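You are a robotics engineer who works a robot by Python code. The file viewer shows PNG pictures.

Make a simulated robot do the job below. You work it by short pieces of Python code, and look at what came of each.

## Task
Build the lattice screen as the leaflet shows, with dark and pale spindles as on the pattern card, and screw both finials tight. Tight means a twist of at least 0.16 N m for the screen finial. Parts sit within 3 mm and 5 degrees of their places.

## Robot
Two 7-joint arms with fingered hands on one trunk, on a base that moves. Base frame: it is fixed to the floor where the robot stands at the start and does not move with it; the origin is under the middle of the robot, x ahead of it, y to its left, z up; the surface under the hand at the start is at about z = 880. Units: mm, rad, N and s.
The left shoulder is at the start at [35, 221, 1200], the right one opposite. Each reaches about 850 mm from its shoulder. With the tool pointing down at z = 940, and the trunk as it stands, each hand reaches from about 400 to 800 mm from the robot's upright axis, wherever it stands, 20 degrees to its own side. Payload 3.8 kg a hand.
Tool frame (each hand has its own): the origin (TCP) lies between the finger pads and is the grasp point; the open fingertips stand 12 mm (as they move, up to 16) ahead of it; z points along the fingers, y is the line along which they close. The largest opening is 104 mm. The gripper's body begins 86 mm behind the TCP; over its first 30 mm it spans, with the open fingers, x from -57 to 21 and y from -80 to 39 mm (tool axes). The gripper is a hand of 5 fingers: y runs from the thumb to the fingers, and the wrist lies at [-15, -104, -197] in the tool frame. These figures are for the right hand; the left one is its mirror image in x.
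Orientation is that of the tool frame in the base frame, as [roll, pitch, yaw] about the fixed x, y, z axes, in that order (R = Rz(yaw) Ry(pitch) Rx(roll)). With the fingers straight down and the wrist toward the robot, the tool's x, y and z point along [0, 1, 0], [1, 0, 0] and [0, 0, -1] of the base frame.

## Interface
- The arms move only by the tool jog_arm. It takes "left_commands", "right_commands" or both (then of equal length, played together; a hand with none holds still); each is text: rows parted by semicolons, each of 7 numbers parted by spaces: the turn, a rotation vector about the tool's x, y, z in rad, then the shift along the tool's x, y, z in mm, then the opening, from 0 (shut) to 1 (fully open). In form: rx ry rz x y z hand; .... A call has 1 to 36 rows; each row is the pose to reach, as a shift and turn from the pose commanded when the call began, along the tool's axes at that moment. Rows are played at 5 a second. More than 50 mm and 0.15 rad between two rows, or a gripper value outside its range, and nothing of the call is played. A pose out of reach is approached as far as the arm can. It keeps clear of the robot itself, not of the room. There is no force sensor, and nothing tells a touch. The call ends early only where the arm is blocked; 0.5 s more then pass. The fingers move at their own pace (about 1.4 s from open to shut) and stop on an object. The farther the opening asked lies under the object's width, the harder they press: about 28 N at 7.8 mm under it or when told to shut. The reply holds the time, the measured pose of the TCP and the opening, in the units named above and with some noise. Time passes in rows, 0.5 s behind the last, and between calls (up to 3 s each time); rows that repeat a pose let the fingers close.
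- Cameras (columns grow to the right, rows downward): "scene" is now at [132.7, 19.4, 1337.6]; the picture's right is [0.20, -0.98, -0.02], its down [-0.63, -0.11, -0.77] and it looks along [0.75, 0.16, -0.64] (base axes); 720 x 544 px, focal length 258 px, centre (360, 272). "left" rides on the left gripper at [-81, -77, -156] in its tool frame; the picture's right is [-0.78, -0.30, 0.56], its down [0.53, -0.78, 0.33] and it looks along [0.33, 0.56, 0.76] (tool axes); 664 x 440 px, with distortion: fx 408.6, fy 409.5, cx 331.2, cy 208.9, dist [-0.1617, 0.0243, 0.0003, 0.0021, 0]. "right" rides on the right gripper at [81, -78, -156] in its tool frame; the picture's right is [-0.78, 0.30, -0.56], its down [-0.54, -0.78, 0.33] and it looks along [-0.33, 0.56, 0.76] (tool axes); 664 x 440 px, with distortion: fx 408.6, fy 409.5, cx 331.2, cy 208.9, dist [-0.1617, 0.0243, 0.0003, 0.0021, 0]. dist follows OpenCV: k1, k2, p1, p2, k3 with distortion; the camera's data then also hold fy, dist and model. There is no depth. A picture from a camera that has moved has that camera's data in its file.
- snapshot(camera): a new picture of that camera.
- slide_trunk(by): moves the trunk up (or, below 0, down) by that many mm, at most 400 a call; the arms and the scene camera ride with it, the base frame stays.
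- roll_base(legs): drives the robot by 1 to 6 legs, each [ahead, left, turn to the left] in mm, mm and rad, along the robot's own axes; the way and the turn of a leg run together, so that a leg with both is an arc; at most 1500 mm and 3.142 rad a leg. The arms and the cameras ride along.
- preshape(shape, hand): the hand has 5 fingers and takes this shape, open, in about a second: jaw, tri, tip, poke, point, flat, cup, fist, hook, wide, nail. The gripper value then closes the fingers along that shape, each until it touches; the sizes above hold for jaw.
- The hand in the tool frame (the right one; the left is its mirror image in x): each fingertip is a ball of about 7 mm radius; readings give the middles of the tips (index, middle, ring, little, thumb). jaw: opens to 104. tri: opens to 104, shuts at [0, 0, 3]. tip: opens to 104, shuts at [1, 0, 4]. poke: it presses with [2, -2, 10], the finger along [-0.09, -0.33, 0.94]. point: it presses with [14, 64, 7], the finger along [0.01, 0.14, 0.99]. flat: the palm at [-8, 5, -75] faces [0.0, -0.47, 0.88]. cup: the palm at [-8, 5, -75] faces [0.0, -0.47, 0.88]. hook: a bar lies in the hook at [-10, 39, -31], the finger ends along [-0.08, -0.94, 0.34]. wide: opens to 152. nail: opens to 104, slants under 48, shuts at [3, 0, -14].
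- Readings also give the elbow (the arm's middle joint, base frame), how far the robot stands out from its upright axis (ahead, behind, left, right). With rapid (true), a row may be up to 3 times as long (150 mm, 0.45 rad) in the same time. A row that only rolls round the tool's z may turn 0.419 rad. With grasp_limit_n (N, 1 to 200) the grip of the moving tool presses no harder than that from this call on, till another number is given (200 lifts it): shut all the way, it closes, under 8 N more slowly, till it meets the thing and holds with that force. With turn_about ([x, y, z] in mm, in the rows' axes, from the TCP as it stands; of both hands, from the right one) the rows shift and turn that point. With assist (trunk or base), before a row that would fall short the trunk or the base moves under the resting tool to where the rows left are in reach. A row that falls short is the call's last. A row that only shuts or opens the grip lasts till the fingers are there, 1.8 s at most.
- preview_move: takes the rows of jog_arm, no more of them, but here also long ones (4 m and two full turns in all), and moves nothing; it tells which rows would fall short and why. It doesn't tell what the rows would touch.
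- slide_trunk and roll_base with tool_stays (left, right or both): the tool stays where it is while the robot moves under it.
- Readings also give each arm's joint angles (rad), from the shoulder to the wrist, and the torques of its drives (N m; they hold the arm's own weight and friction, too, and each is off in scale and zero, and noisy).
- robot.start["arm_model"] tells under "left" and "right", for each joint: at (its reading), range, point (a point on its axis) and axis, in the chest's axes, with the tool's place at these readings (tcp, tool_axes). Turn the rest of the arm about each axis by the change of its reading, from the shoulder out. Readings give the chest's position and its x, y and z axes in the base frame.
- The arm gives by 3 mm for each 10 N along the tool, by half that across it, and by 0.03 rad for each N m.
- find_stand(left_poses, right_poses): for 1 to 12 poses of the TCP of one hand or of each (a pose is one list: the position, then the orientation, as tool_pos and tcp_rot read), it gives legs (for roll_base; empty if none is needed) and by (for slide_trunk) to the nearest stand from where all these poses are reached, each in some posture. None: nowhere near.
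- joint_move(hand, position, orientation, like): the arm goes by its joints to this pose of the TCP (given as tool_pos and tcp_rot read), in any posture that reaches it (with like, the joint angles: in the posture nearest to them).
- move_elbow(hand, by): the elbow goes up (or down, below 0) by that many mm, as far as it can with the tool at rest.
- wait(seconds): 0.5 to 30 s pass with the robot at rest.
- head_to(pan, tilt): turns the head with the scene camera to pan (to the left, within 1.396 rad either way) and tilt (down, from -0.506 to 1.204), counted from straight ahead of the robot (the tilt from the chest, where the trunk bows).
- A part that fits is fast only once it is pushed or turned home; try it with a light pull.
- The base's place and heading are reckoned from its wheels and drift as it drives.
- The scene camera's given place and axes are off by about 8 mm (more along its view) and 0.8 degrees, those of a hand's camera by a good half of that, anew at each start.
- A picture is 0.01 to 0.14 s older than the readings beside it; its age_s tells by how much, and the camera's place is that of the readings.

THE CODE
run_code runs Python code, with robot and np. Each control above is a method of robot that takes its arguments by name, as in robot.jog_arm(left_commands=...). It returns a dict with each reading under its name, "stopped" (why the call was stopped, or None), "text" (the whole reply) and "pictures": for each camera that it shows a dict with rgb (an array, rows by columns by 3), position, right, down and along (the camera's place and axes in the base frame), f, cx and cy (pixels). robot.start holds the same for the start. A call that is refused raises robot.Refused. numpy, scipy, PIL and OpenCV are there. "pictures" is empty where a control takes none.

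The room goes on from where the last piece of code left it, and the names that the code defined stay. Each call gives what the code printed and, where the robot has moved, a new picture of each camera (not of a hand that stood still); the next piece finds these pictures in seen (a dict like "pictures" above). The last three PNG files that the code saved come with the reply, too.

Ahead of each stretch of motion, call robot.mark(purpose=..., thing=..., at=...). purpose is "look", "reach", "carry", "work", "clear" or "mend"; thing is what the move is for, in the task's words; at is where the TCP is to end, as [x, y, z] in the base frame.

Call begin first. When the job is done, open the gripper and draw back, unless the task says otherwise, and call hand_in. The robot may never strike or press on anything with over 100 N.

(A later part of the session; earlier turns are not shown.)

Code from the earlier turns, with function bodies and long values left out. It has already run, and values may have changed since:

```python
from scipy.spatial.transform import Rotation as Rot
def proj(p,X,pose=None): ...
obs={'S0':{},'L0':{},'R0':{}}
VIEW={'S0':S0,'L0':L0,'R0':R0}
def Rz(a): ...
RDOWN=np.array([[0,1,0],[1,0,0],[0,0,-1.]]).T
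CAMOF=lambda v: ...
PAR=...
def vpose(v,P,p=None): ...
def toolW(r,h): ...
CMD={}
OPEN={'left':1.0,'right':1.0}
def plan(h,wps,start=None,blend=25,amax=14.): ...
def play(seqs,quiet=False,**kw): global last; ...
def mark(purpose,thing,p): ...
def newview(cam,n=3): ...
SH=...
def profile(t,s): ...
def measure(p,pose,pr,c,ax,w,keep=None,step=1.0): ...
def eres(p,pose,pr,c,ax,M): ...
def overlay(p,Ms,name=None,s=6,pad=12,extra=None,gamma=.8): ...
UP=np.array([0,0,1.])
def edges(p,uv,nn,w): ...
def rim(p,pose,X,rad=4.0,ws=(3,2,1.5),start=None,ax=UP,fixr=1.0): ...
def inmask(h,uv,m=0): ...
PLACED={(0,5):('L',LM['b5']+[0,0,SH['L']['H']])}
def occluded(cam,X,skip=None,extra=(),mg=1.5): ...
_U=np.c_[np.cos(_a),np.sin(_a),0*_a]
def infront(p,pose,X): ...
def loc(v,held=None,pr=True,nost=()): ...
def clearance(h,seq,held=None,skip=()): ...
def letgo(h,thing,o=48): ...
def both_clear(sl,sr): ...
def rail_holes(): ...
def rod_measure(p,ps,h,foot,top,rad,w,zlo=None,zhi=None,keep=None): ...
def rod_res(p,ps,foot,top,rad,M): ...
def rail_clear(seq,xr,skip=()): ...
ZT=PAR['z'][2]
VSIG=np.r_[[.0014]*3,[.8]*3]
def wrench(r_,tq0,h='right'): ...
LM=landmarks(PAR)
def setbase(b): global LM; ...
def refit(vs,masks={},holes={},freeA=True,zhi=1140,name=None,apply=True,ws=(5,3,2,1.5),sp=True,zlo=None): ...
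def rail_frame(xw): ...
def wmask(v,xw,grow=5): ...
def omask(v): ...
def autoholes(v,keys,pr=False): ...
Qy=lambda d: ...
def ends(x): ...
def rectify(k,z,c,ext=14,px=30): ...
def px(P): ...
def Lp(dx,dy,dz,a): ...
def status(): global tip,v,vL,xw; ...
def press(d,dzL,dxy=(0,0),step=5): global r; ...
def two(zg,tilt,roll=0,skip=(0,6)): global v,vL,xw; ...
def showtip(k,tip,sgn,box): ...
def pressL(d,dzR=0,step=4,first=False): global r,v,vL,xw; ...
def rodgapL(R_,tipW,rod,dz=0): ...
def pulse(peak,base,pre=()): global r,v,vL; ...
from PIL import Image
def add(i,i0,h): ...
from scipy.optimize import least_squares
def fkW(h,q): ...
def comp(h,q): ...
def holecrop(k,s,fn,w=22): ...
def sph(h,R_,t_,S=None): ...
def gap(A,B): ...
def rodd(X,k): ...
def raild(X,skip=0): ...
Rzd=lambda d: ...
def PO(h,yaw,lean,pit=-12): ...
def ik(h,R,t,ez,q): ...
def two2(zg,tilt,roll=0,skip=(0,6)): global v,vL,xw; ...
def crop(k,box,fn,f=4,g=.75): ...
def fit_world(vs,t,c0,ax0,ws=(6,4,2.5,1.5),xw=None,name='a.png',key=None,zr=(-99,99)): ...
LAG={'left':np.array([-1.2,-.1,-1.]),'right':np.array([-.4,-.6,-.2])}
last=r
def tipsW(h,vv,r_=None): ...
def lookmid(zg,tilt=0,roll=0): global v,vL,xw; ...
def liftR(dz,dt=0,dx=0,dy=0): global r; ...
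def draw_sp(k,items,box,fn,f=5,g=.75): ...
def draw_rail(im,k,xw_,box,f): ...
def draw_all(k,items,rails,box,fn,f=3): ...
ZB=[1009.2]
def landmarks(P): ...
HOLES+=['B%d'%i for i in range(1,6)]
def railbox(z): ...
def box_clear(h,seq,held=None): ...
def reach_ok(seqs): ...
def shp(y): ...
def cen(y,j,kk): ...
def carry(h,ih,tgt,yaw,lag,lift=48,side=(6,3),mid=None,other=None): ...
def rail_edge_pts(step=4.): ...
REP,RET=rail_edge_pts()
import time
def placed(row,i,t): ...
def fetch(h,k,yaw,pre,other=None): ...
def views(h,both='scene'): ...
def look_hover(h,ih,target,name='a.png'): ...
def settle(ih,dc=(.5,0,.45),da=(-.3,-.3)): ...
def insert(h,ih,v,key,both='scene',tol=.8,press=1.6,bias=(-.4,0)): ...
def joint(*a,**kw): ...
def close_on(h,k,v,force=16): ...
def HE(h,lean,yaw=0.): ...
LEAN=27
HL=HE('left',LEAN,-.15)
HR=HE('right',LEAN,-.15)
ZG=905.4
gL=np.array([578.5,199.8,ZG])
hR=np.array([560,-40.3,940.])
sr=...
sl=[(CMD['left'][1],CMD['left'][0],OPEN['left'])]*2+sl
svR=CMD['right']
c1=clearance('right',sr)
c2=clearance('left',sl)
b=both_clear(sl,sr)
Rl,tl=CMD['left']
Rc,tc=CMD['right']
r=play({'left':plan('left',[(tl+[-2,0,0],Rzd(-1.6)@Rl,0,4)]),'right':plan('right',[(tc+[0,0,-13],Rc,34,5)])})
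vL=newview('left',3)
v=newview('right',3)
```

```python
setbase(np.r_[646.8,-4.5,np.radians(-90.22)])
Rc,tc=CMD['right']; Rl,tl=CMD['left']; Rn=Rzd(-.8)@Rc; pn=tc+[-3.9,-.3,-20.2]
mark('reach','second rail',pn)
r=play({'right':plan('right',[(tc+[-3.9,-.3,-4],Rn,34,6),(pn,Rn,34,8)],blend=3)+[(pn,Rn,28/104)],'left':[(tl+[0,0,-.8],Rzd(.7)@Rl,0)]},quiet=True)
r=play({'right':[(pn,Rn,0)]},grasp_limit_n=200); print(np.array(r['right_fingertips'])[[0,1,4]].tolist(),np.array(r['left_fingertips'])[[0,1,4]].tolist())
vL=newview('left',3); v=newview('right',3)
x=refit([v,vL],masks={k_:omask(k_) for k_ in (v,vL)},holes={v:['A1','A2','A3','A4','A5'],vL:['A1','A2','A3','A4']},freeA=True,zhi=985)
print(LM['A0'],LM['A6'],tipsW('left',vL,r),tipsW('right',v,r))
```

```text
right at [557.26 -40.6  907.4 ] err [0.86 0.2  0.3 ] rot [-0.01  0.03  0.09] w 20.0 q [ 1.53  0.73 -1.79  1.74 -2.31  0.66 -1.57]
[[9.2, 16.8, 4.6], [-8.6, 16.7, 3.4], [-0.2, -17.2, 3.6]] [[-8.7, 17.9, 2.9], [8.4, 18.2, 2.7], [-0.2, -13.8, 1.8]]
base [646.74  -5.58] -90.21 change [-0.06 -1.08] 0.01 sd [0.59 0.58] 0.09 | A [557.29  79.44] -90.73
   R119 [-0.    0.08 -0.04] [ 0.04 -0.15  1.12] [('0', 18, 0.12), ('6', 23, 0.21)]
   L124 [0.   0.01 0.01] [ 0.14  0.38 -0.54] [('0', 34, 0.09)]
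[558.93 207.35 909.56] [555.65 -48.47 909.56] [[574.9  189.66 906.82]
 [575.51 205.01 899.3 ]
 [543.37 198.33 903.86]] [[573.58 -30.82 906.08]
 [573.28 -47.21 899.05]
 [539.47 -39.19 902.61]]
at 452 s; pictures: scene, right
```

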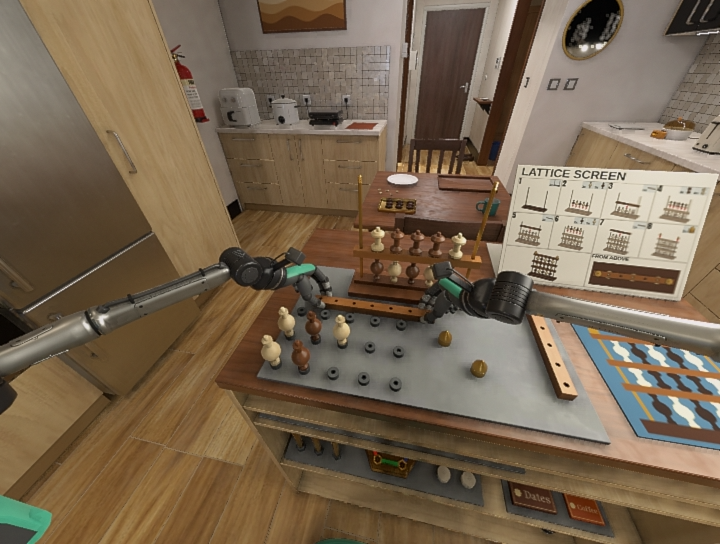

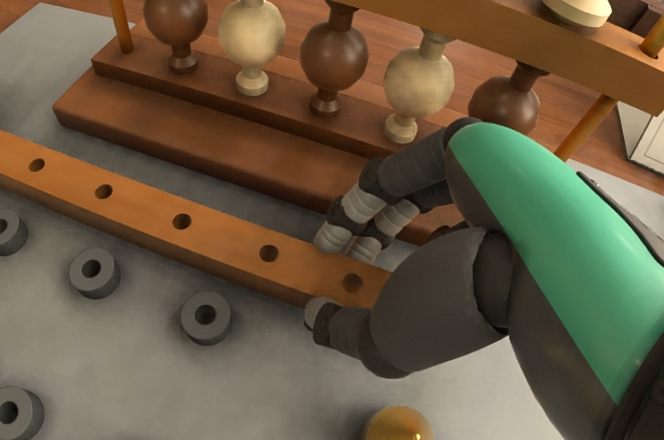

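```python
setbase(np.r_[646.8,-4.6,np.radians(-90.22)])
for q in list(HOLES):
    if q[0]=='A': HOLES.remove(q)
def rigid_seqs(Rr0,tr0,wps,blend=25):
    seq=plan('left',wps,start=(Rr0,tr0,0),blend=blend); out={}
    for h in ('left','right'):
        Rc,tc=CMD[h]; out[h]=[(R@Rr0.T@(tc-tr0)+p,R@Rr0.T@Rc,0) for p,R,o in seq]
    return out,seq
Rr0=Rzd(-.73)@RDOWN; tr0=np.array([557.3,79.44,909.6]); Rn,tn=rail_frame(np.r_[LM['b3'][:2],ZT+20+7,0,0,0])
seqs,seq=rigid_seqs(Rr0,tr0,[(tr0+[0,0,18],None,0,9),(np.array([560,45,1060.]),Rn,0,30),(np.array([572,-4.6,1216.]),Rn,0,30),(tn+[0,0,8],Rn,0,20),(tn,Rn,0,5)])
print(len(seq)); 
for h in seqs:
    oh='left' if h=='right' else 'right'; sv=CMD[oh]; CMD[oh]=(sv[0],sv[1]+[0,0,2000]); clearance(h,seqs[h]); CMD[oh]=sv; box_clear(h,seqs[h])
print(both_clear(seqs['left'],seqs['right']),reach_ok(seqs))
print(rail_clear(seq,np.zeros(6)))
```

```text
19
clear [('b0', 14.3), ('r1c0', 31.0), ('r1c1', 50.7), ((1, 1), 75.1)]
rails clear 54.1
clear [('b6', 14.6), ((1, 5), 28.2), ((0, 4), 28.9), ((1, 4), 31.4)]
rails clear 32.3
hands apart [173. 173. 173. 173. 173. 173. 173. 173. 173. 173. 173. 173. 173. 173. 173. 173. 173. 173. 173.]
173.3392765622152 True
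rail clear [('b0', 7.0), ('b6', 7.0), ((1, 2), 56.6)]
7.002277405315319
at 452 s; pictures: scene
```

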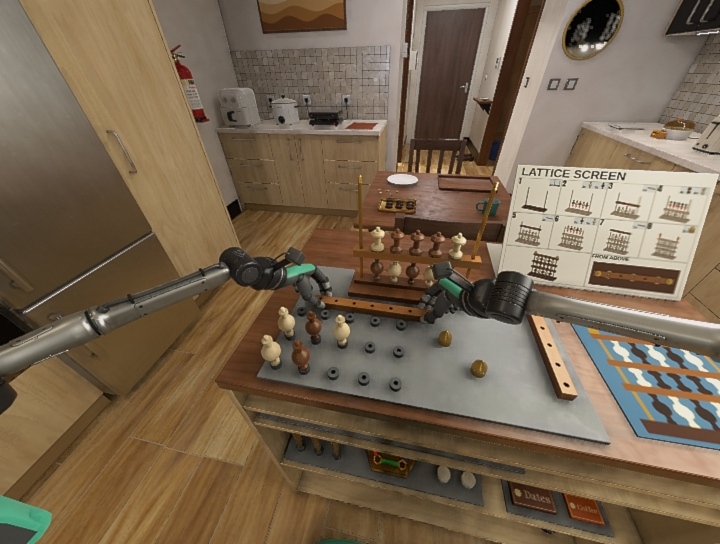

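```python
mark('carry','second rail',np.array([646.8,115,1075.])); r=play(seqs)
print(np.array(r['left_fingertips'])[[0,1,4]].tolist(),np.array(r['right_fingertips'])[[0,1,4]].tolist())
vL=newview('left',4); v=newview('right',4); vS=newview('scene',4); crop(vS,(335,140,535,300),'a.png',6)
```

```text
left at [ 645.3   114.23 1204.9 ] err [-1.83 -1.73 -0.68] rot [ 0.13  0.08 -0.21] w 20.9 q [ 1.59  0.58 -0.94  1.27  1.28 -1.34  0.75]
right at [ 648.7  -126.37 1205.5 ] err [ 1.73 -1.52 -0.38] rot [0.16 0.23 0.03] w 16.2 q [ 1.95  0.67 -1.54  1.25 -1.46  1.07 -2.37]
[[-7.1, 18.8, 3.6], [7.9, 18.5, 2.8], [-0.2, -13.8, 1.8]] [[7.7, 14.6, 5.1], [-9.9, 16.0, 4.0], [-1.1, -17.2, 2.7]]
at 457 s; pictures: scene, right, left, a.png
```

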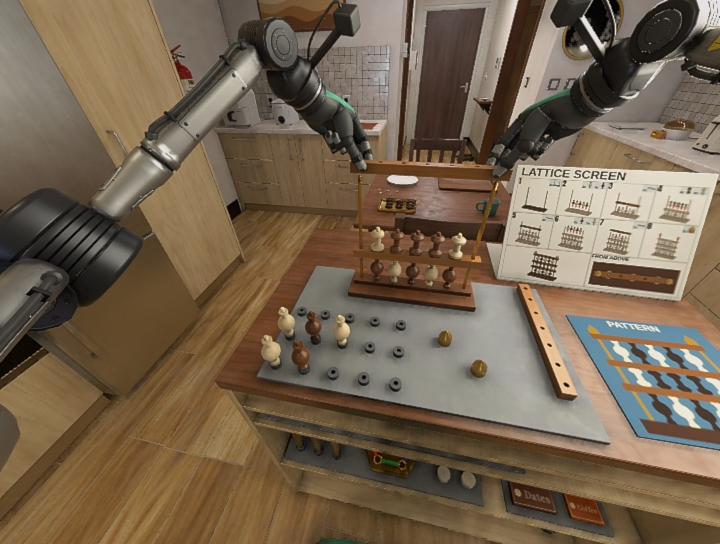

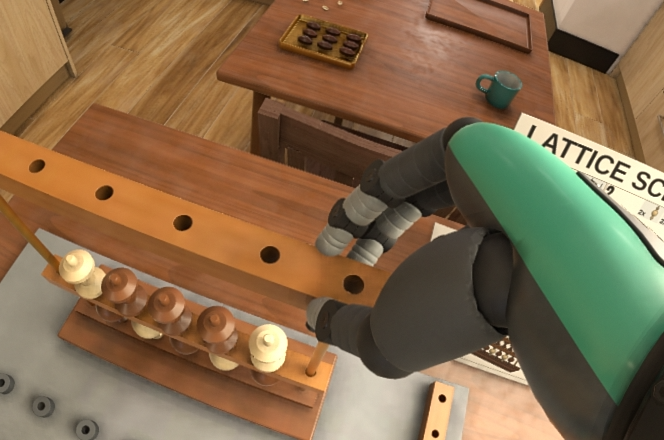

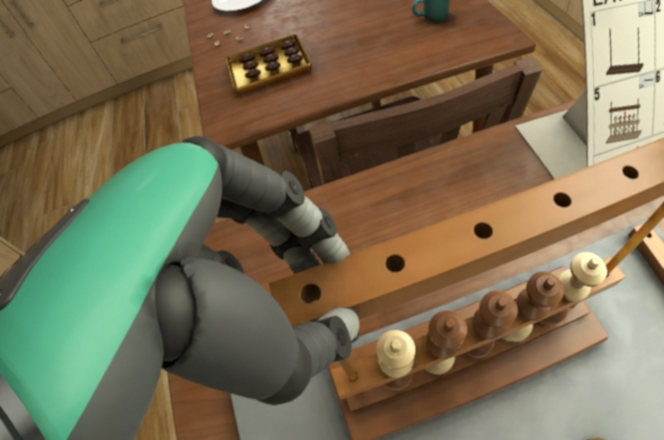

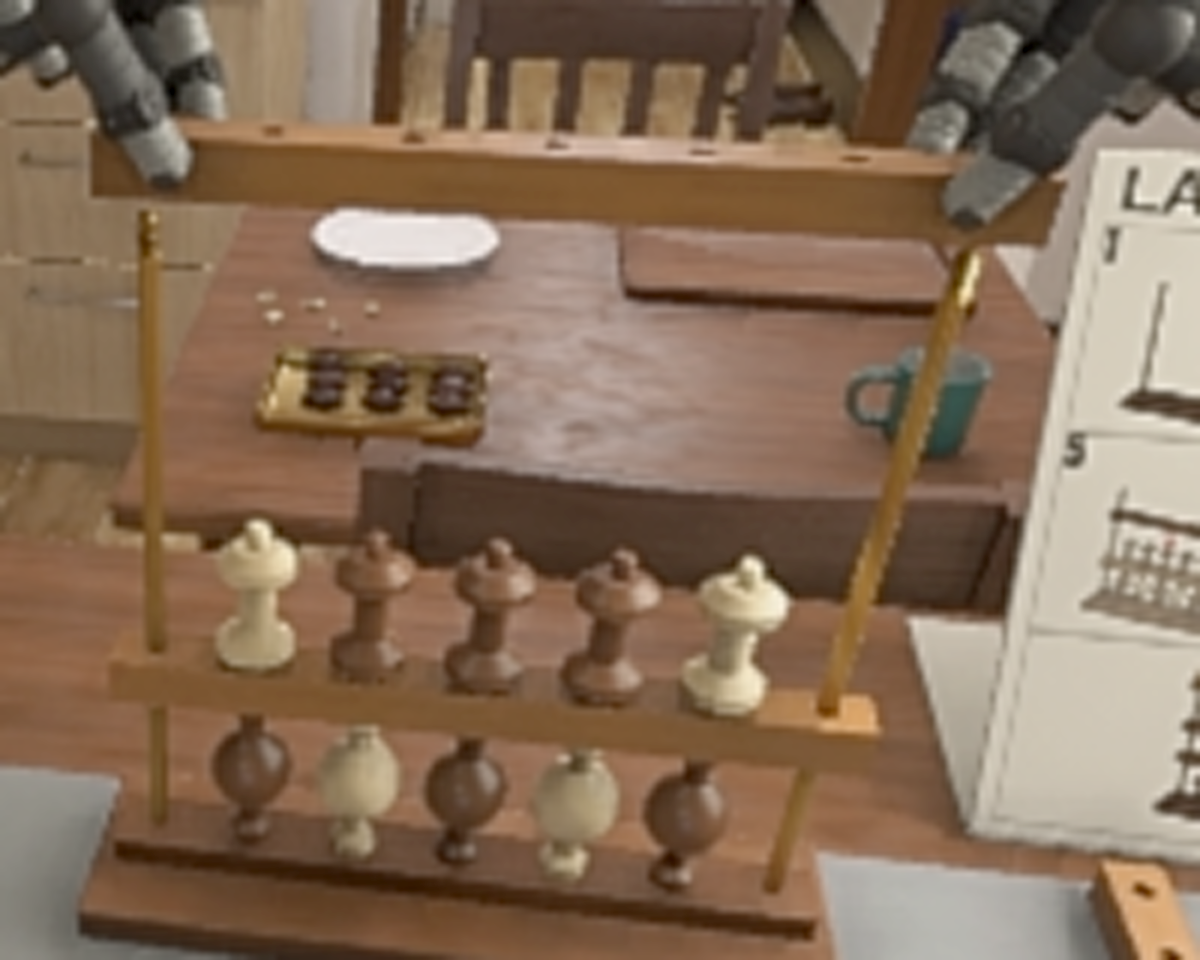

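```python
def joint2(vs,xw,ws=(5,3,2,1.3),name=None,pr=True,bsig=(.4,.4,.0015),rodholes=True,zrod=1163):
    nv=len(vs)
    for k in vs: PAR.setdefault('v'+k,np.zeros(6))
    x=np.r_[PAR['b'],PAR['Bo'],np.concatenate([PAR['v'+k] for k in vs]),xw]; x0=x.copy(); o0=6+6*nv
    ps=lambda x,j:vpose(vs[j],{'m'+vs[j][0]:PAR['m'+vs[j][0]],'v'+vs[j]:x[6+6*j:12+6*j]})
    lm=lambda x:landmarks({**PAR,'b':x[:3],'Bo':x[3:6]})
    def rf(x): b=x[:3]+x[3:6]; return Rz(b[2]+np.pi/2)@RDOWN,np.r_[b[:2],ZB[0]]
    def mf(x): return Rot.from_rotvec(x[o0+3:]).as_matrix()@Rz(x[2]+np.pi/2)@RDOWN,x[o0:o0+3]
    msk={}
    for j,k in enumerate(vs):
        hh=CAMOF(k); om=omask(k); msk[k]=(lambda hh,om:lambda uv:(inmask(hh,uv) if hh!='scene' else False)|om(uv))(hh,om)
    RH=rail_holes(); top=max(q[0] for q in PLACED)
    for it,w in enumerate(ws):
        L=lm(x); Rr,tr=rf(x); Rm,tm=mf(x); Er=[];Ro=[];Sp=[];Ho=[]
        for j,k in enumerate(vs):
            p=VIEW[k]; P_=ps(x,j); hh=CAMOF(k); PAR['v'+k]=x[6+6*j:12+6*j]; wm=wmask(k,x[o0:],grow=3 if hh=='scene' else 7); w_=w*(.6 if hh=='scene' else 1)
            if it==0 or it==len(ws)-1:
                obs[k]={}; autoholes(k,[q for q in HOLES if infront(p,P_,LM[q])[0] and not (msk[k](proj(p,LM[q]+7*_U,P_))|wm(proj(p,LM[q]+7*_U,P_))).any() and not occluded(P_[1],LM[q]+6*_U).any()])
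            for which,(Ra,ta) in (('p',(Rr,tr)),('m',(Rm,tm))):
                X=REP@Ra.T+ta; idx=np.where(infront(p,P_,X))[0]
                if not len(idx): continue
                uv=proj(p,X[idx],P_); V=P_[1]-X[idx]; V/=np.linalg.norm(V,axis=1,keepdims=True)
                kk=~msk[k](uv)&~occluded(P_[1],X[idx]+V*3,None,mg=3)
                if which=='p': kk&=~wm(uv)
                idx=idx[kk]; uv=uv[kk]
                if len(idx)>3:
                    tg=proj(p,X[idx]+.1*RET[idx]@Ra.T,P_)-uv; nn=np.c_[tg[:,1],-tg[:,0]]; nn/=np.linalg.norm(nn,axis=1,keepdims=True); off,g=edges(p,uv,nn,w_); kk=g>1.5
                    Er.append((j,which,dict(i=idx[kk],m=(uv+nn*off[:,None])[kk],n=nn[kk],uv=uv)))
            for i in '06':
                def kp(X,uv):
                    V=P_[1]-X; V/=np.linalg.norm(V,axis=1,keepdims=True); return ~msk[k](uv)&~occluded(P_[1],X+V*12,None,mg=2)&(~wm(uv)|(X[:,2]>tm[2]+6))
                M=rod_measure(p,P_,hh,L['b'+i],L['t'+i],3.9,w_,zlo=925,zhi=zrod,keep=kp)
                if M: Ro.append((j,i,M))
            if hh!='scene':
                for q,(t_,c) in PLACED.items():
                    if q[0]!=top: continue
                    c=np.r_[L['B%d'%q[1]][:2],c[2]]
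                    if not infront(p,P_,c)[0]: continue
                    prf=profile(t_,SH[t_]); M=measure(p,P_,prf,c,UP,w_,lambda X,uv,z:(z>-SH[t_]['H'])&(z<SH[t_]['H']-2)&~msk[k](uv)&~wm(uv)&~occluded(P_[1],X,q),2.5)
                    if len(M['m'])>5: Sp.append((j,q,prf,c,M))
                for i in range(7):
                    X=tm+Rm@RH[i]
                    if i in (0,6) and not rodholes: continue
                    if not infront(p,P_,X)[0] or (P_[1]-X)[2]<.5*np.linalg.norm(P_[1]-X): continue
                    uvr=proj(p,X+(5.5 if i in (0,6) else 7)*_U,P_)
                    if inmask(hh,uvr).mean()>(.3 if i in (0,6) else 0) or omask(k)(uvr).any() or occluded(P_[1],X+5*_U).any(): continue
                    c_,rad,e,M=rim(p,P_,X,rad=4.72 if i in (0,6) else 4.38,ws=(max(w,2.),1.8,1.3),fixr=5)
                    if e<.35: Ho.append((j,i,c_,M))
        def f(x):
            L=lm(x); F={'p':rf(x),'m':mf(x)}; sc=.4*max(1,w/2); P_=[ps(x,j) for j in range(nv)]; rob=lambda e,wt:np.sign(e)*np.sqrt(np.log1p((e/sc)**2))*wt
            r_=[(x[:3]-x0[:3])/bsig,x[3:6]/[.4,.4,.002],(x[o0:]-x0[o0:])/[5,5,5,.05,.05,.05]]
            for j,k in enumerate(vs):
                r_.append(x[6+6*j:12+6*j]/VSIG); o=obs[k]
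                if o: r_.append(((proj(VIEW[k],np.array([L[q] for q in o]),P_[j])-np.array(list(o.values())))/.25).ravel())
            for j,wh,M in Er: r_.append(rob(((proj(VIEW[vs[j]],REP[M['i']]@F[wh][0].T+F[wh][1],P_[j])-M['m'])*M['n']).sum(1),.5))
            for j,i,M in Ro: r_.append(rob(rod_res(VIEW[vs[j]],P_[j],L['b'+i],L['t'+i],3.9,M),.5))
            for j,q,prf,c,M in Sp: r_.append(rob(eres(VIEW[vs[j]],P_[j],prf,np.r_[L['B%d'%q[1]][:2],c[2]],UP,M),.25))
            for j,i,c_,M in Ho: r_.append((proj(VIEW[vs[j]],F['m'][1]+F['m'][0]@RH[i],P_[j])[0]-c_)/.2)
            return np.concatenate(r_)
        s=least_squares(f,x,x_scale='jac',loss='soft_l1',f_scale=3,max_nfev=12); x=s.x
    PAR['Bo']=x[3:6]; setbase(x[:3])
    for j,k in enumerate(vs): PAR['v'+k]=x[6+6*j:12+6*j]
    Rm,tm=mf(x); xw=x[o0:].copy(); sd=np.sqrt(np.diag(np.linalg.inv(s.jac.T@s.jac)))
    if pr:
        print('base',x[:2],np.degrees(x[2]).round(2),'rail off',x[3:5])
        for j,k in enumerate(vs): print('  ',k,len(obs[k]),'edges',[(wh,len(M['i'])) for j_,wh,M in Er if j_==j],'rods',[(i,len(M['z'])) for j_,i,M in Ro if j_==j],'holes',[(i,np.abs(proj(VIEW[k],tm+Rm@RH[i],ps(x,j))[0]-c_).max().round(1).item()) for j_,i,c_,M in Ho if j_==j],'dv',np.degrees(x[6+6*j:9+6*j]),x[9+6*j:12+6*j])
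    B=(RH[[0,6]]+[0,0,20])@Rm.T+tm; T=RH[[0,6]]@Rm.T+tm
    print(ends(xw),'sd',sd[o0:o0+3],'\n   lower mouths - rod tops: L',B[0]-LM['t0'],'R',B[1]-LM['t6'],'upper xy',(T[0]-LM['t0'])[:2],(T[1]-LM['t6'])[:2])
    if name:
        ims=[overlay(VIEW[k],[M for j_,_,M in Er+Ro if j_==j]+[m[-1] for m in Sp+Ho if m[0]==j],None,2 if k[0]!='S' else 4,pad=8) for j,k in enumerate(vs)]; ww=max(i.shape[1] for i in ims)
        Image.fromarray(np.vstack([np.pad(i,((0,0),(0,ww-i.shape[1]),(0,0))) for i in ims])).save(name)
    return xw
t0=time.time(); xw=joint2([vL,v,vS],np.r_[647,-6,1208,0,0,0],name='a.png'); print(time.time()-t0)
```

```text
base [647.26  -4.41] -90.2 rail off [-0.18 -0.3 ]
   L125 1 edges [('p', 56), ('m', 124)] rods [('6', 69)] holes [(1, 0.1), (2, 0.1), (3, 0.1), (4, 0.1)] dv [ 0.06 -0.02  0.03] [ 0.15 -0.02 -0.24]
   R120 1 edges [('p', 65), ('m', 110)] rods [('0', 68)] holes [(2, 0.1), (3, 0.1), (4, 0.0), (5, 0.1), (6, 0.2)] dv [-0.02  0.02 -0.03] [-0.37 -0.04  1.3 ]
   S35 7 edges [('p', 156), ('m', 166)] rods [('0', 144), ('6', 143)] holes [] dv [ 0.04 -0.04 -0.03] [ 0.27 -0.2   0.95]
top z L 1208.4 R 1206.7 tilt 0.39 roll 1.16 yaw 0.07 centre [647.74  -5.27] sd [0.26 0.29 0.23] 
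   lower mouths - rod tops: L [-0.07 -0.73  7.05] R [ 0.21 -0.72  5.34] upper xy [ 0.33 -0.86] [ 0.62 -0.86]
9.670061349868774
at 457 s; pictures: a.png
```

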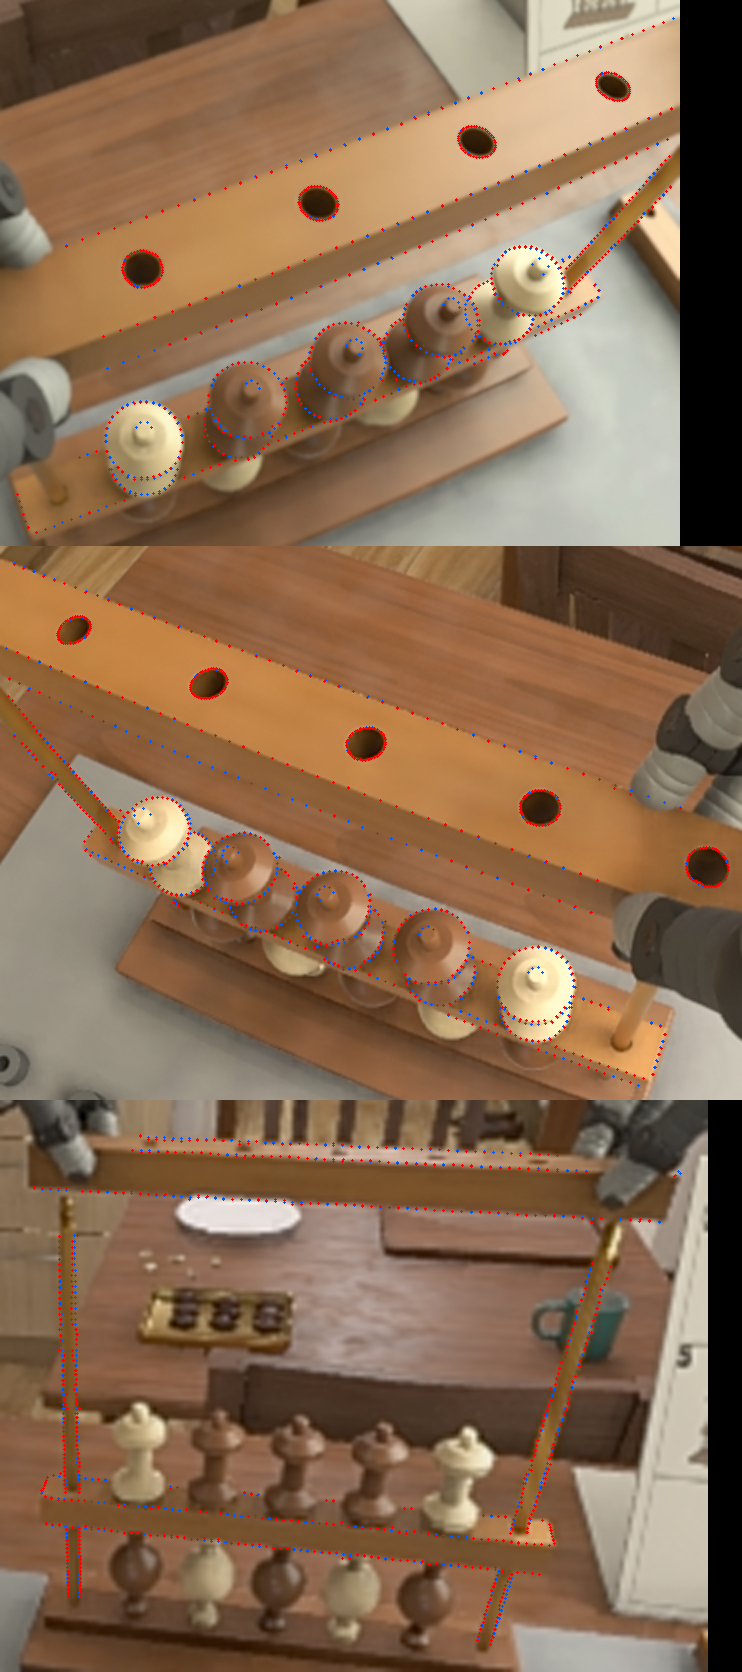

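```python
def to_rail(xw,ztop,dxy=(0,0),speed=5,gain=1.,rollgain=1.,first=3.,quiet=False):
    Rr,tr=rail_frame(xw); xt=np.r_[xw[:2]+gain*(LM['b3'][:2]+dxy-xw[:2]),ztop,xw[3]*(1-1),xw[4]*(1-rollgain),xw[5]*(1-gain)]; Rn,tn=rail_frame(xt)
    mid=np.r_[tn[:2],tr[2]+max(-first,(ztop-tr[2])*.5)]
    seqs,seq=rigid_seqs(Rr,tr,[(mid,Rn,0,speed),(tn,Rn,0,speed)],blend=2)
    return play(seqs,quiet=quiet)
def look3(zg,**kw):
    global vL,v,vS,xw
    vL=newview('left',4); v=newview('right',4); vS=newview('scene',4)
    xw=joint2([vL,v,vS],np.r_[LM['b3'][:2],zg,0,xw[4]*.5,0],**kw)
    print('tips',np.array(last['left_fingertips'])[[0,1,4]].tolist(),np.array(last['right_fingertips'])[[0,1,4]].tolist())
r=to_rail(xw,ZT+20+1.8,speed=3); look3(ZT+21.8,ws=(3,2,1.3))
tqL=np.array(r['left_joint torques']); tqR=np.array(r['right_joint torques'])
```

```text
left at [ 646.6   115.66 1198.8 ] err [-0.25 -1.15 -1.56] rot [0.33 0.11 0.04] w 20.8 q [ 1.57  0.6  -0.94  1.31  1.26 -1.32  0.76]
right at [ 646.51 -125.1  1201.8 ] err [ 0.13 -1.11 -0.47] rot [ 0.14  0.06 -0.35] w 15.6 q [ 1.95  0.69 -1.55  1.3  -1.5   1.04 -2.33]
base [647.82  -4.5 ] -90.21 rail off [-0.29 -0.29]
   L126 1 edges [('p', 46), ('m', 122)] rods [('6', 63)] holes [(1, 0.1), (2, 0.1), (3, 0.2), (4, 0.1)] dv [ 0.02 -0.09 -0.09] [-1.45 -0.   -0.24]
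   R121 1 edges [('p', 56), ('m', 113)] rods [('0', 66)] holes [(2, 0.1), (3, 0.0), (4, 0.1), (5, 0.1), (6, 0.2)] dv [ 0.04  0.02 -0.01] [ 0.38 -0.28 -0.49]
   S36 7 edges [('p', 150), ('m', 163)] rods [('0', 143), ('6', 142)] holes [] dv [ 0.04 -0.02 -0.02] [ 0.25 -0.3   1.13]
top z L 1202.2 R 1203.4 tilt -0.26 roll -0.64 yaw -0.19 centre [647.52  -4.09] sd [0.26 0.3  0.22] 
   lower mouths - rod tops: L [0.35 0.32 0.84] R [-0.51  0.33  1.98] upper xy [0.13 0.41] [-0.73  0.42]
tips [[-7.1, 18.8, 3.6], [7.9, 18.5, 2.8], [0.5, -15.4, 2.1]] [[9.4, 14.7, 3.7], [-6.7, 16.4, 4.5], [-0.2, -16.6, 2.7]]
at 458 s; pictures: scene, right, left
```

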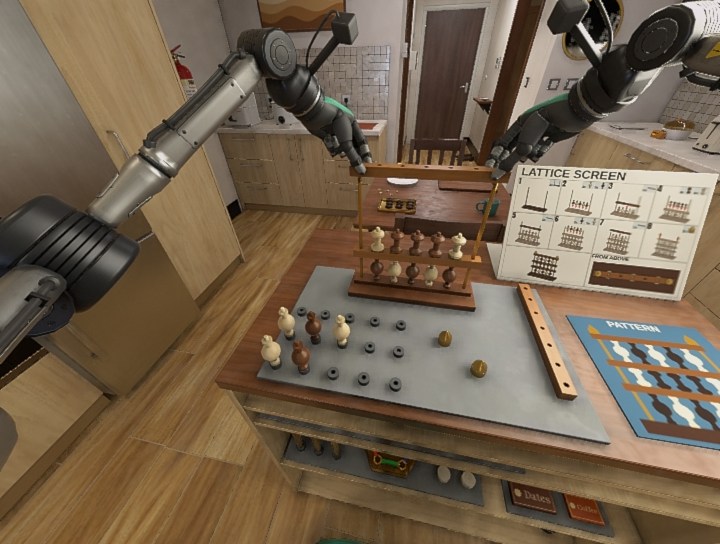

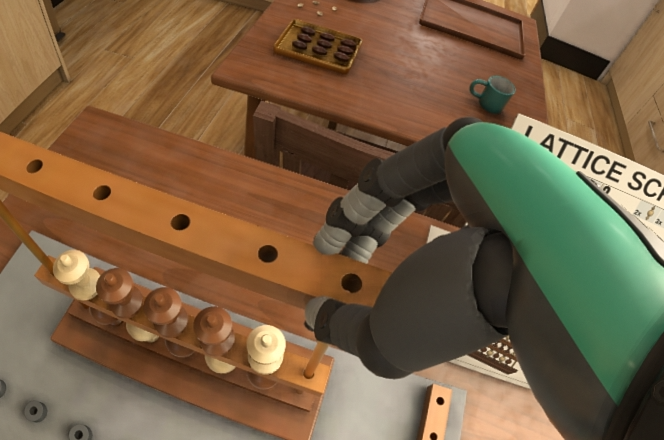

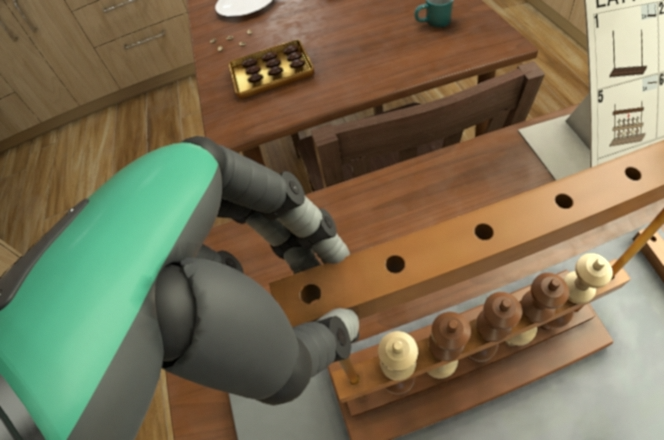

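```python
def down2(dzs,dl=(0,0),dr=(0,0),ddz=0.,quiet=False):
    s={}; n=len(dzs)
    for h,d,sg in (('left',dl,1),('right',dr,-1)):
        Rc,tc=CMD[h]; s[h]=[(tc+np.r_[d,sg*ddz/2]*min(1,(i+1)/2)-[0,0,dz],Rc,0) for i,dz in enumerate(dzs)]
    r=play(s,quiet=quiet); wrench(r,tqL,'left'); wrench(r,tqR,'right'); return r
r=down2((.5,2,3.5,5.5,7),dl=(-.2,-.2),dr=(.3,-.2),ddz=.8)
look3(ZT+15,ws=(4,2.5,1.3))
```

```text
left at [ 645.56  116.6  1193.8 ] err [-1.08 -0.02  0.04] rot [0.33 0.11 0.04] w 20.8 q [ 1.55  0.61 -0.94  1.32  1.26 -1.31  0.76]
right at [ 647.26 -124.53 1194.4 ] err [ 0.58 -0.34 -0.47] rot [ 0.14  0.06 -0.24] w 15.6 q [ 1.93  0.69 -1.55  1.31 -1.5   1.03 -2.33]
hand exerts F [-1.97  0.16  0.75] M [-0.07 -0.16  0.11] sd [1.34 0.9  0.92 0.19 0.25 0.16]
hand exerts F [0.34 0.69 0.63] M [0.06 0.09 0.05] sd [1.43 0.92 0.85 0.19 0.25 0.17]
base [647.73  -4.41] -90.23 rail off [-0.2  -0.12]
   L127 1 edges [('p', 44), ('m', 124)] rods [('6', 60)] holes [(1, 0.1), (2, 0.1), (3, 0.2), (4, 0.1)] dv [0.01 0.01 0.01] [ 0.06 -0.47 -0.1 ]
   R122 1 edges [('p', 63), ('m', 108)] rods [('0', 62)] holes [(2, 0.0), (3, 0.1), (4, 0.0), (5, 0.0), (6, 0.2)] dv [-0.01  0.06 -0.07] [0.09 0.12 1.05]
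   S37 7 edges [('p', 152), ('m', 166)] rods [('0', 144), ('6', 143)] holes [] dv [ 0.03 -0.03 -0.03] [ 0.09 -0.35  1.02]
top z L 1196.5 R 1195.8 tilt 0.16 roll -0.65 yaw -0.01 centre [647.58  -3.89] sd [0.25 0.29 0.22] 
   lower mouths - rod tops: L [ 0.11  0.57 -4.84] R [ 0.05  0.57 -5.56] upper xy [-0.12  0.51] [-0.18  0.51]
tips [[-7.1, 18.8, 3.6], [7.9, 18.5, 2.8], [0.5, -15.4, 2.1]] [[9.4, 14.7, 3.7], [-6.7, 16.4, 4.5], [-0.2, -16.6, 2.7]]
at 459 s; pictures: scene, right, left
```

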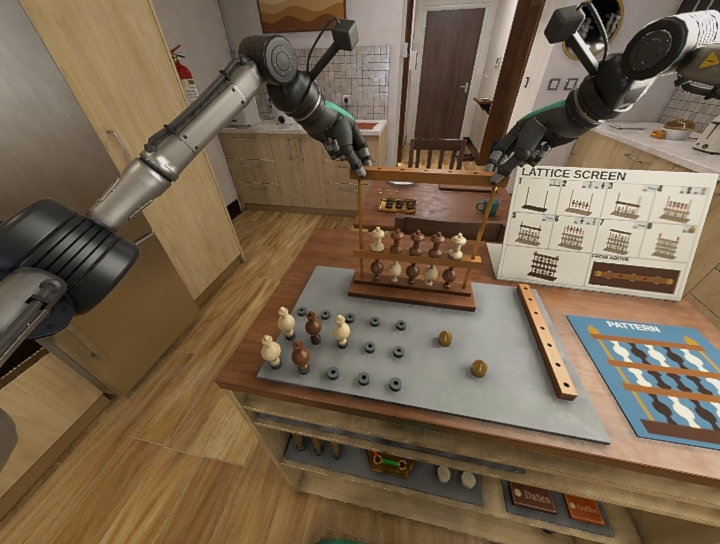

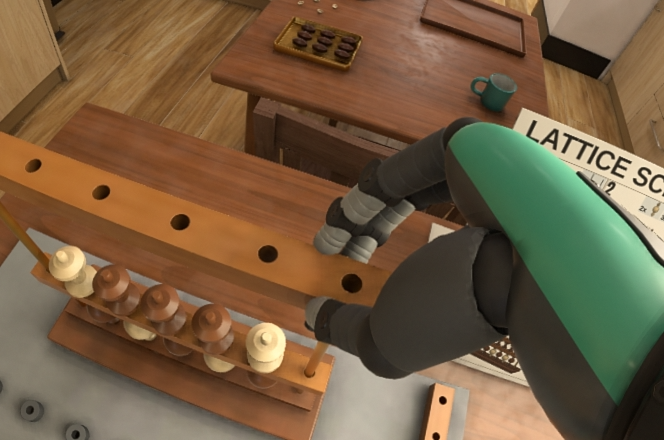

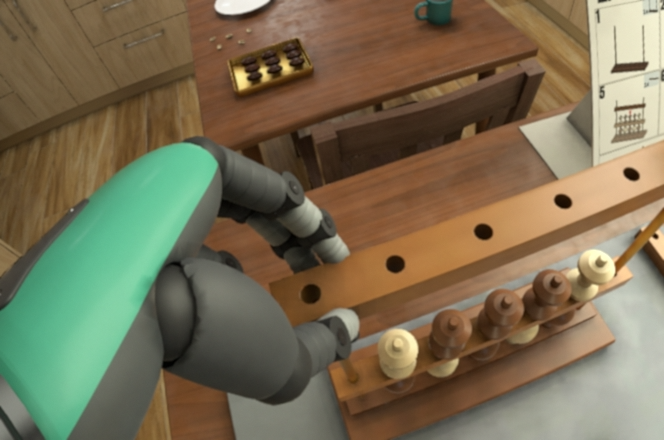

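```python
r=down2((1.5,4.5,8,11,12),dl=(0,-.4),dr=(0,-.4),ddz=-.4,quiet=True)
look3(ZT+3,ws=(4,2.5,1.3),pr=False,rodholes=False)
```

```text
hand exerts F [-1.63 -0.07  0.85] M [ 0.05 -0.11  0.19] sd [1.35 0.9  0.91 0.19 0.25 0.16]
hand exerts F [ 0.25 -0.32 -0.63] M [ 0.19 -0.08  0.  ] sd [1.44 0.93 0.85 0.19 0.25 0.17]
top z L 1184.0 R 1183.6 tilt 0.08 roll -0.47 yaw -0.08 centre [647.78  -4.01] sd [0.27 0.31 0.22] 
   lower mouths - rod tops: L [  0.67   0.3  -17.38] R [  0.33   0.3  -17.74] upper xy [0.51 0.27] [0.17 0.27]
tips [[-7.1, 18.8, 3.6], [7.9, 18.5, 2.8], [0.5, -15.4, 2.1]] [[9.4, 14.7, 3.7], [-6.7, 16.4, 4.5], [-0.2, -16.6, 2.7]]
at 461 s; pictures: scene, right, left
```

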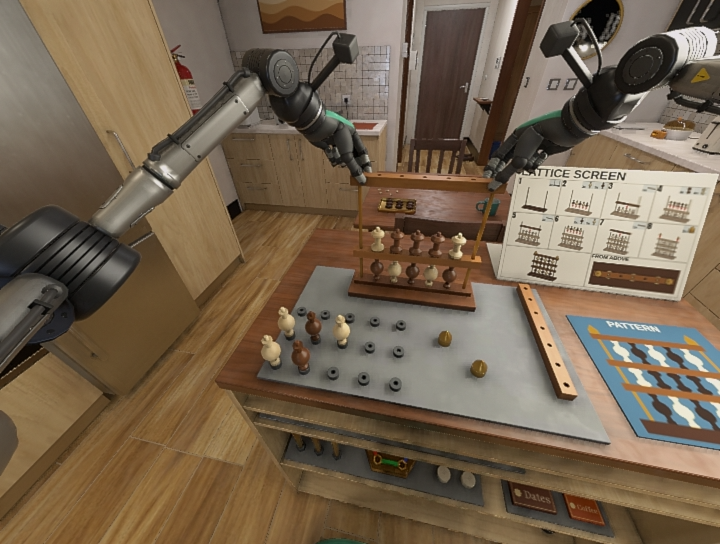

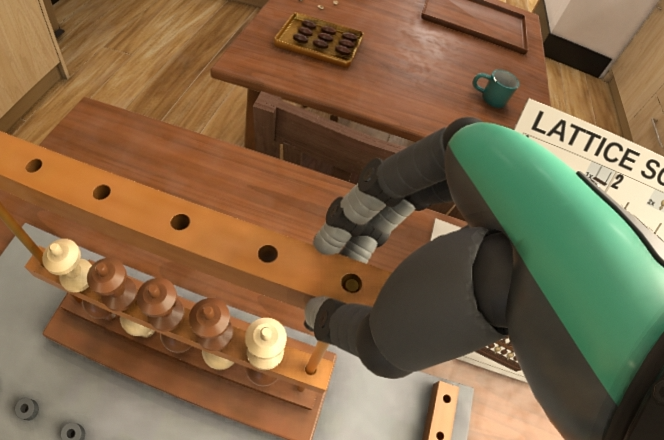

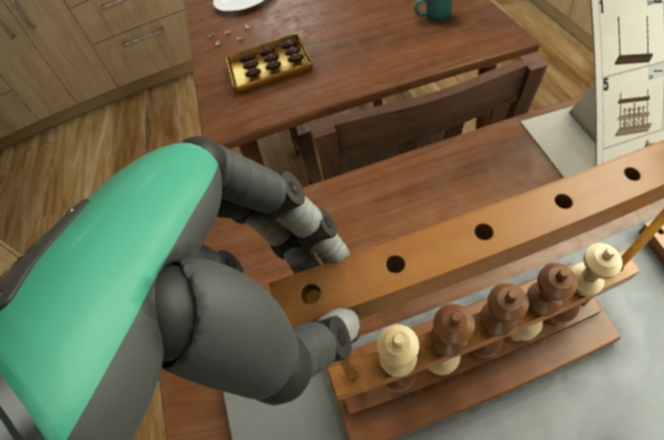

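```python
def ramp(D,vmax,a=3.):
    z=[];vv=0;s=0
    while s<D-1e-6:
        vv=min(vmax,vv+a,max(1.5,np.sqrt(2*a*(D-s))*.8)); s=min(D,s+vv); z.append(s)
    return z
r=down2(ramp(45,7),dl=(-.3,-.2),dr=(-.1,-.2),quiet=True)
look3(1139,ws=(4,2.5,1.3),pr=False,rodholes=False)
```

```text
hand exerts F [-3.14  0.71  0.67] M [ 0.   -0.07  0.12] sd [1.4  0.93 0.87 0.19 0.24 0.17]
hand exerts F [-0.71 -1.08  0.38] M [ 0.2  -0.15 -0.1 ] sd [1.5  0.96 0.82 0.19 0.25 0.17]
top z L 1139.5 R 1139.3 tilt 0.05 roll 0.39 yaw 0.06 centre [647.08  -3.81] sd [0.26 0.26 0.21] 
   lower mouths - rod tops: L [ -0.67   0.54 -61.85] R [ -0.41   0.54 -62.07] upper xy [-0.54  0.52] [-0.28  0.52]
tips [[-7.1, 18.8, 3.6], [7.9, 18.5, 2.8], [0.2, -13.9, 1.7]] [[9.4, 14.7, 3.7], [-9.2, 16.4, 3.8], [-0.2, -16.6, 2.7]]
at 463 s; pictures: scene, right, left
```

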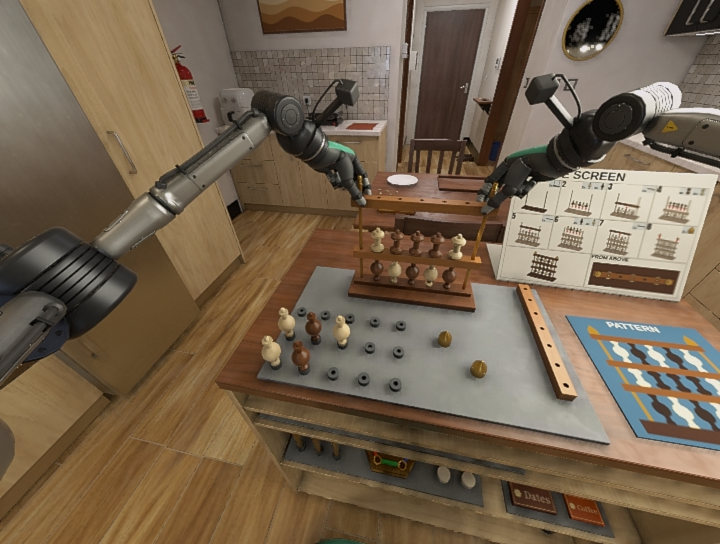

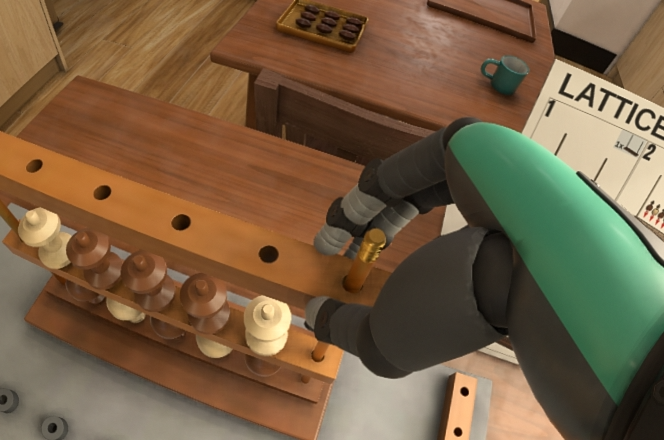

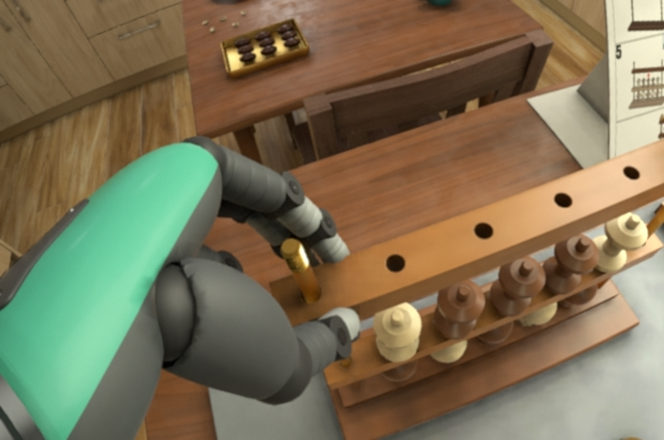

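```python
def peg_offsets(vs,row,xw):
    out=[]
    for i in range(1,6):
        t_,c=PLACED[(row,i)]; prf=profile(t_,SH[t_]); x=np.zeros(2); c0=np.r_[LM['b%d'%i][:2],c[2]]
        for w in (2.5,1.5):
            Ms=[]
            for k in vs:
                P_=vpose(k,PAR); wm=wmask(k,xw,7) if xw is not None else (lambda uv:np.zeros(len(uv),bool)); om=omask(k)
                if not infront(VIEW[k],P_,c0)[0]: continue
                M=measure(VIEW[k],P_,prf,c0+np.r_[x,0],UP,w,lambda X,uv,z:(z>-SH[t_]['H'])&(z<SH[t_]['H']-2)&~inmask(CAMOF(k),uv)&~wm(uv)&~om(uv)&~occluded(P_[1],X,(row,i)),1.)
                if len(M['m'])>5: Ms.append((k,P_,M))
            if not Ms: break
            x=least_squares(lambda x:np.r_[np.concatenate([eres(VIEW[k],P_,prf,c0+np.r_[x,0],UP,M) for k,P_,M in Ms]),x*.1],x,loss='cauchy',f_scale=.4).x
        out.append(x)
    out=np.array(out); print('pegs off their rod line',out.round(1).tolist(),'mean',out.mean(0).round(2)); return out
po=peg_offsets([vL,v],1,xw)
ZS2=1009.2+2*SH['S']['H']; print(ZS2)
d=po.mean(0)*.7; dl=d-np.array([-.6,.53]); dr=d-np.array([-.35,.53])
r=down2(ramp(1139.4-(ZS2+9.2+20+2.2),7),dl=dl,dr=dr,quiet=True)
look3(ZS2+31.4,ws=(4,2.5,1.3),pr=False,rodholes=False)
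```

```text
pegs off their rod line [[-0.7, 0.2], [-0.6, 0.3], [-0.8, -0.4], [-0.8, -0.3], [-0.3, -0.7]] mean [-0.62 -0.16]
1059.5
hand exerts F [-3.    1.78  1.52] M [-0.24 -0.28  0.04] sd [1.47 0.95 0.84 0.19 0.24 0.17]
hand exerts F [-2.07  0.36 -1.69] M [ 0.17 -0.21 -0.14] sd [1.58 0.99 0.82 0.19 0.24 0.18]
top z L 1090.5 R 1091.0 tilt -0.11 roll 0.05 yaw -0.09 centre [647.36  -4.14] sd [0.26 0.27 0.23] 
   lower mouths - rod tops: L [  -0.05    0.13 -110.85] R [  -0.46    0.13 -110.34] upper xy [-0.03  0.17] [-0.44  0.17]
tips [[-7.1, 18.8, 3.6], [7.9, 18.5, 2.8], [0.2, -13.9, 1.7]] [[9.4, 14.7, 3.7], [-9.2, 16.4, 3.8], [-0.2, -16.6, 2.7]]
at 465 s; pictures: scene, right, left
```

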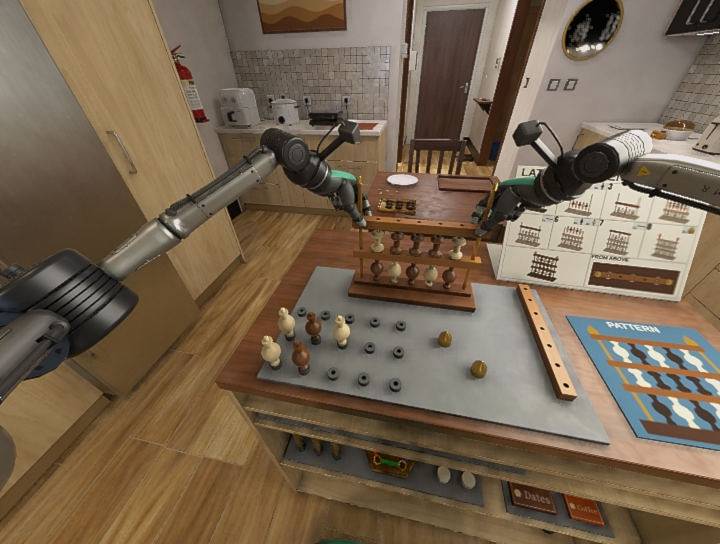

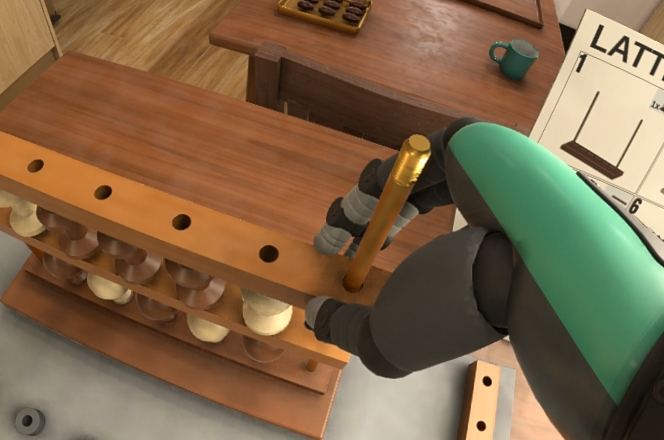

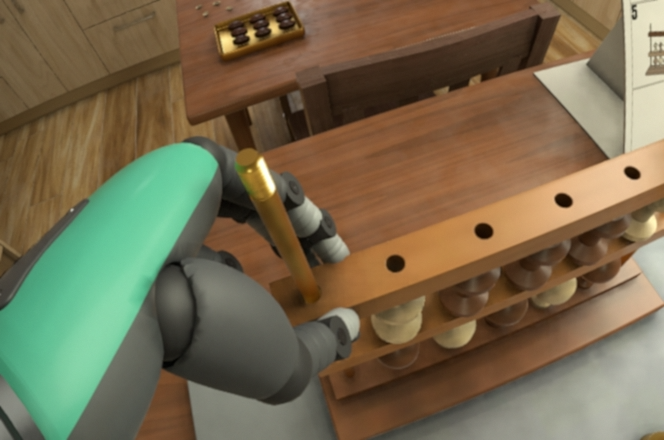

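```python
z0={h:toolW(last,h)[1][2] for h in CMD}
r=down2((.8,2.5,4.5,6.5),dl=(-.4,-.3),dr=(-.1,-.3),ddz=.4,quiet=True)
dz={h:toolW(r,h)[1][2]-z0[h] for h in CMD}; print(dz)
if max(dz.values())<-4.6:
    r=down2((2,4,5.8),quiet=True); print({h:toolW(r,h)[1][2]-z0[h] for h in CMD})
look3(ZS2+20,ws=(4,2.5,1.3),pr=False,rodholes=False)
```

```text
hand exerts F [-1.83  0.21  1.27] M [-0.03 -0.23  0.12] sd [1.48 0.96 0.84 0.19 0.24 0.17]
hand exerts F [-3.01 -0.94 -0.37] M [ 0.25 -0.14  0.05] sd [1.59 1.   0.83 0.19 0.24 0.18]
{'left': np.float64(-5.900000000000091), 'right': np.float64(-6.5)}
hand exerts F [-4.28  0.48  1.45] M [-0.07 -0.17  0.16] sd [1.48 0.96 0.83 0.19 0.24 0.17]
hand exerts F [-0.4   1.17 -3.26] M [ 0.19 -0.17 -0.09] sd [1.6  1.   0.83 0.19 0.24 0.18]
{'left': np.float64(-10.799999999999955), 'right': np.float64(-12.200000000000045)}
top z L 1080.1 R 1079.3 tilt 0.17 roll -0.13 yaw -0.03 centre [647.15  -4.55] sd [0.25 0.27 0.25] 
   lower mouths - rod tops: L [  -0.4    -0.09 -121.3 ] R [  -0.53   -0.08 -122.05] upper xy [-0.44 -0.14] [-0.58 -0.14]
tips [[-7.1, 18.8, 3.6], [7.9, 18.5, 2.8], [0.2, -13.9, 1.7]] [[9.4, 14.7, 3.7], [-9.2, 16.4, 3.8], [-0.2, -16.6, 2.7]]
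at 467 s; pictures: scene, right, left
```

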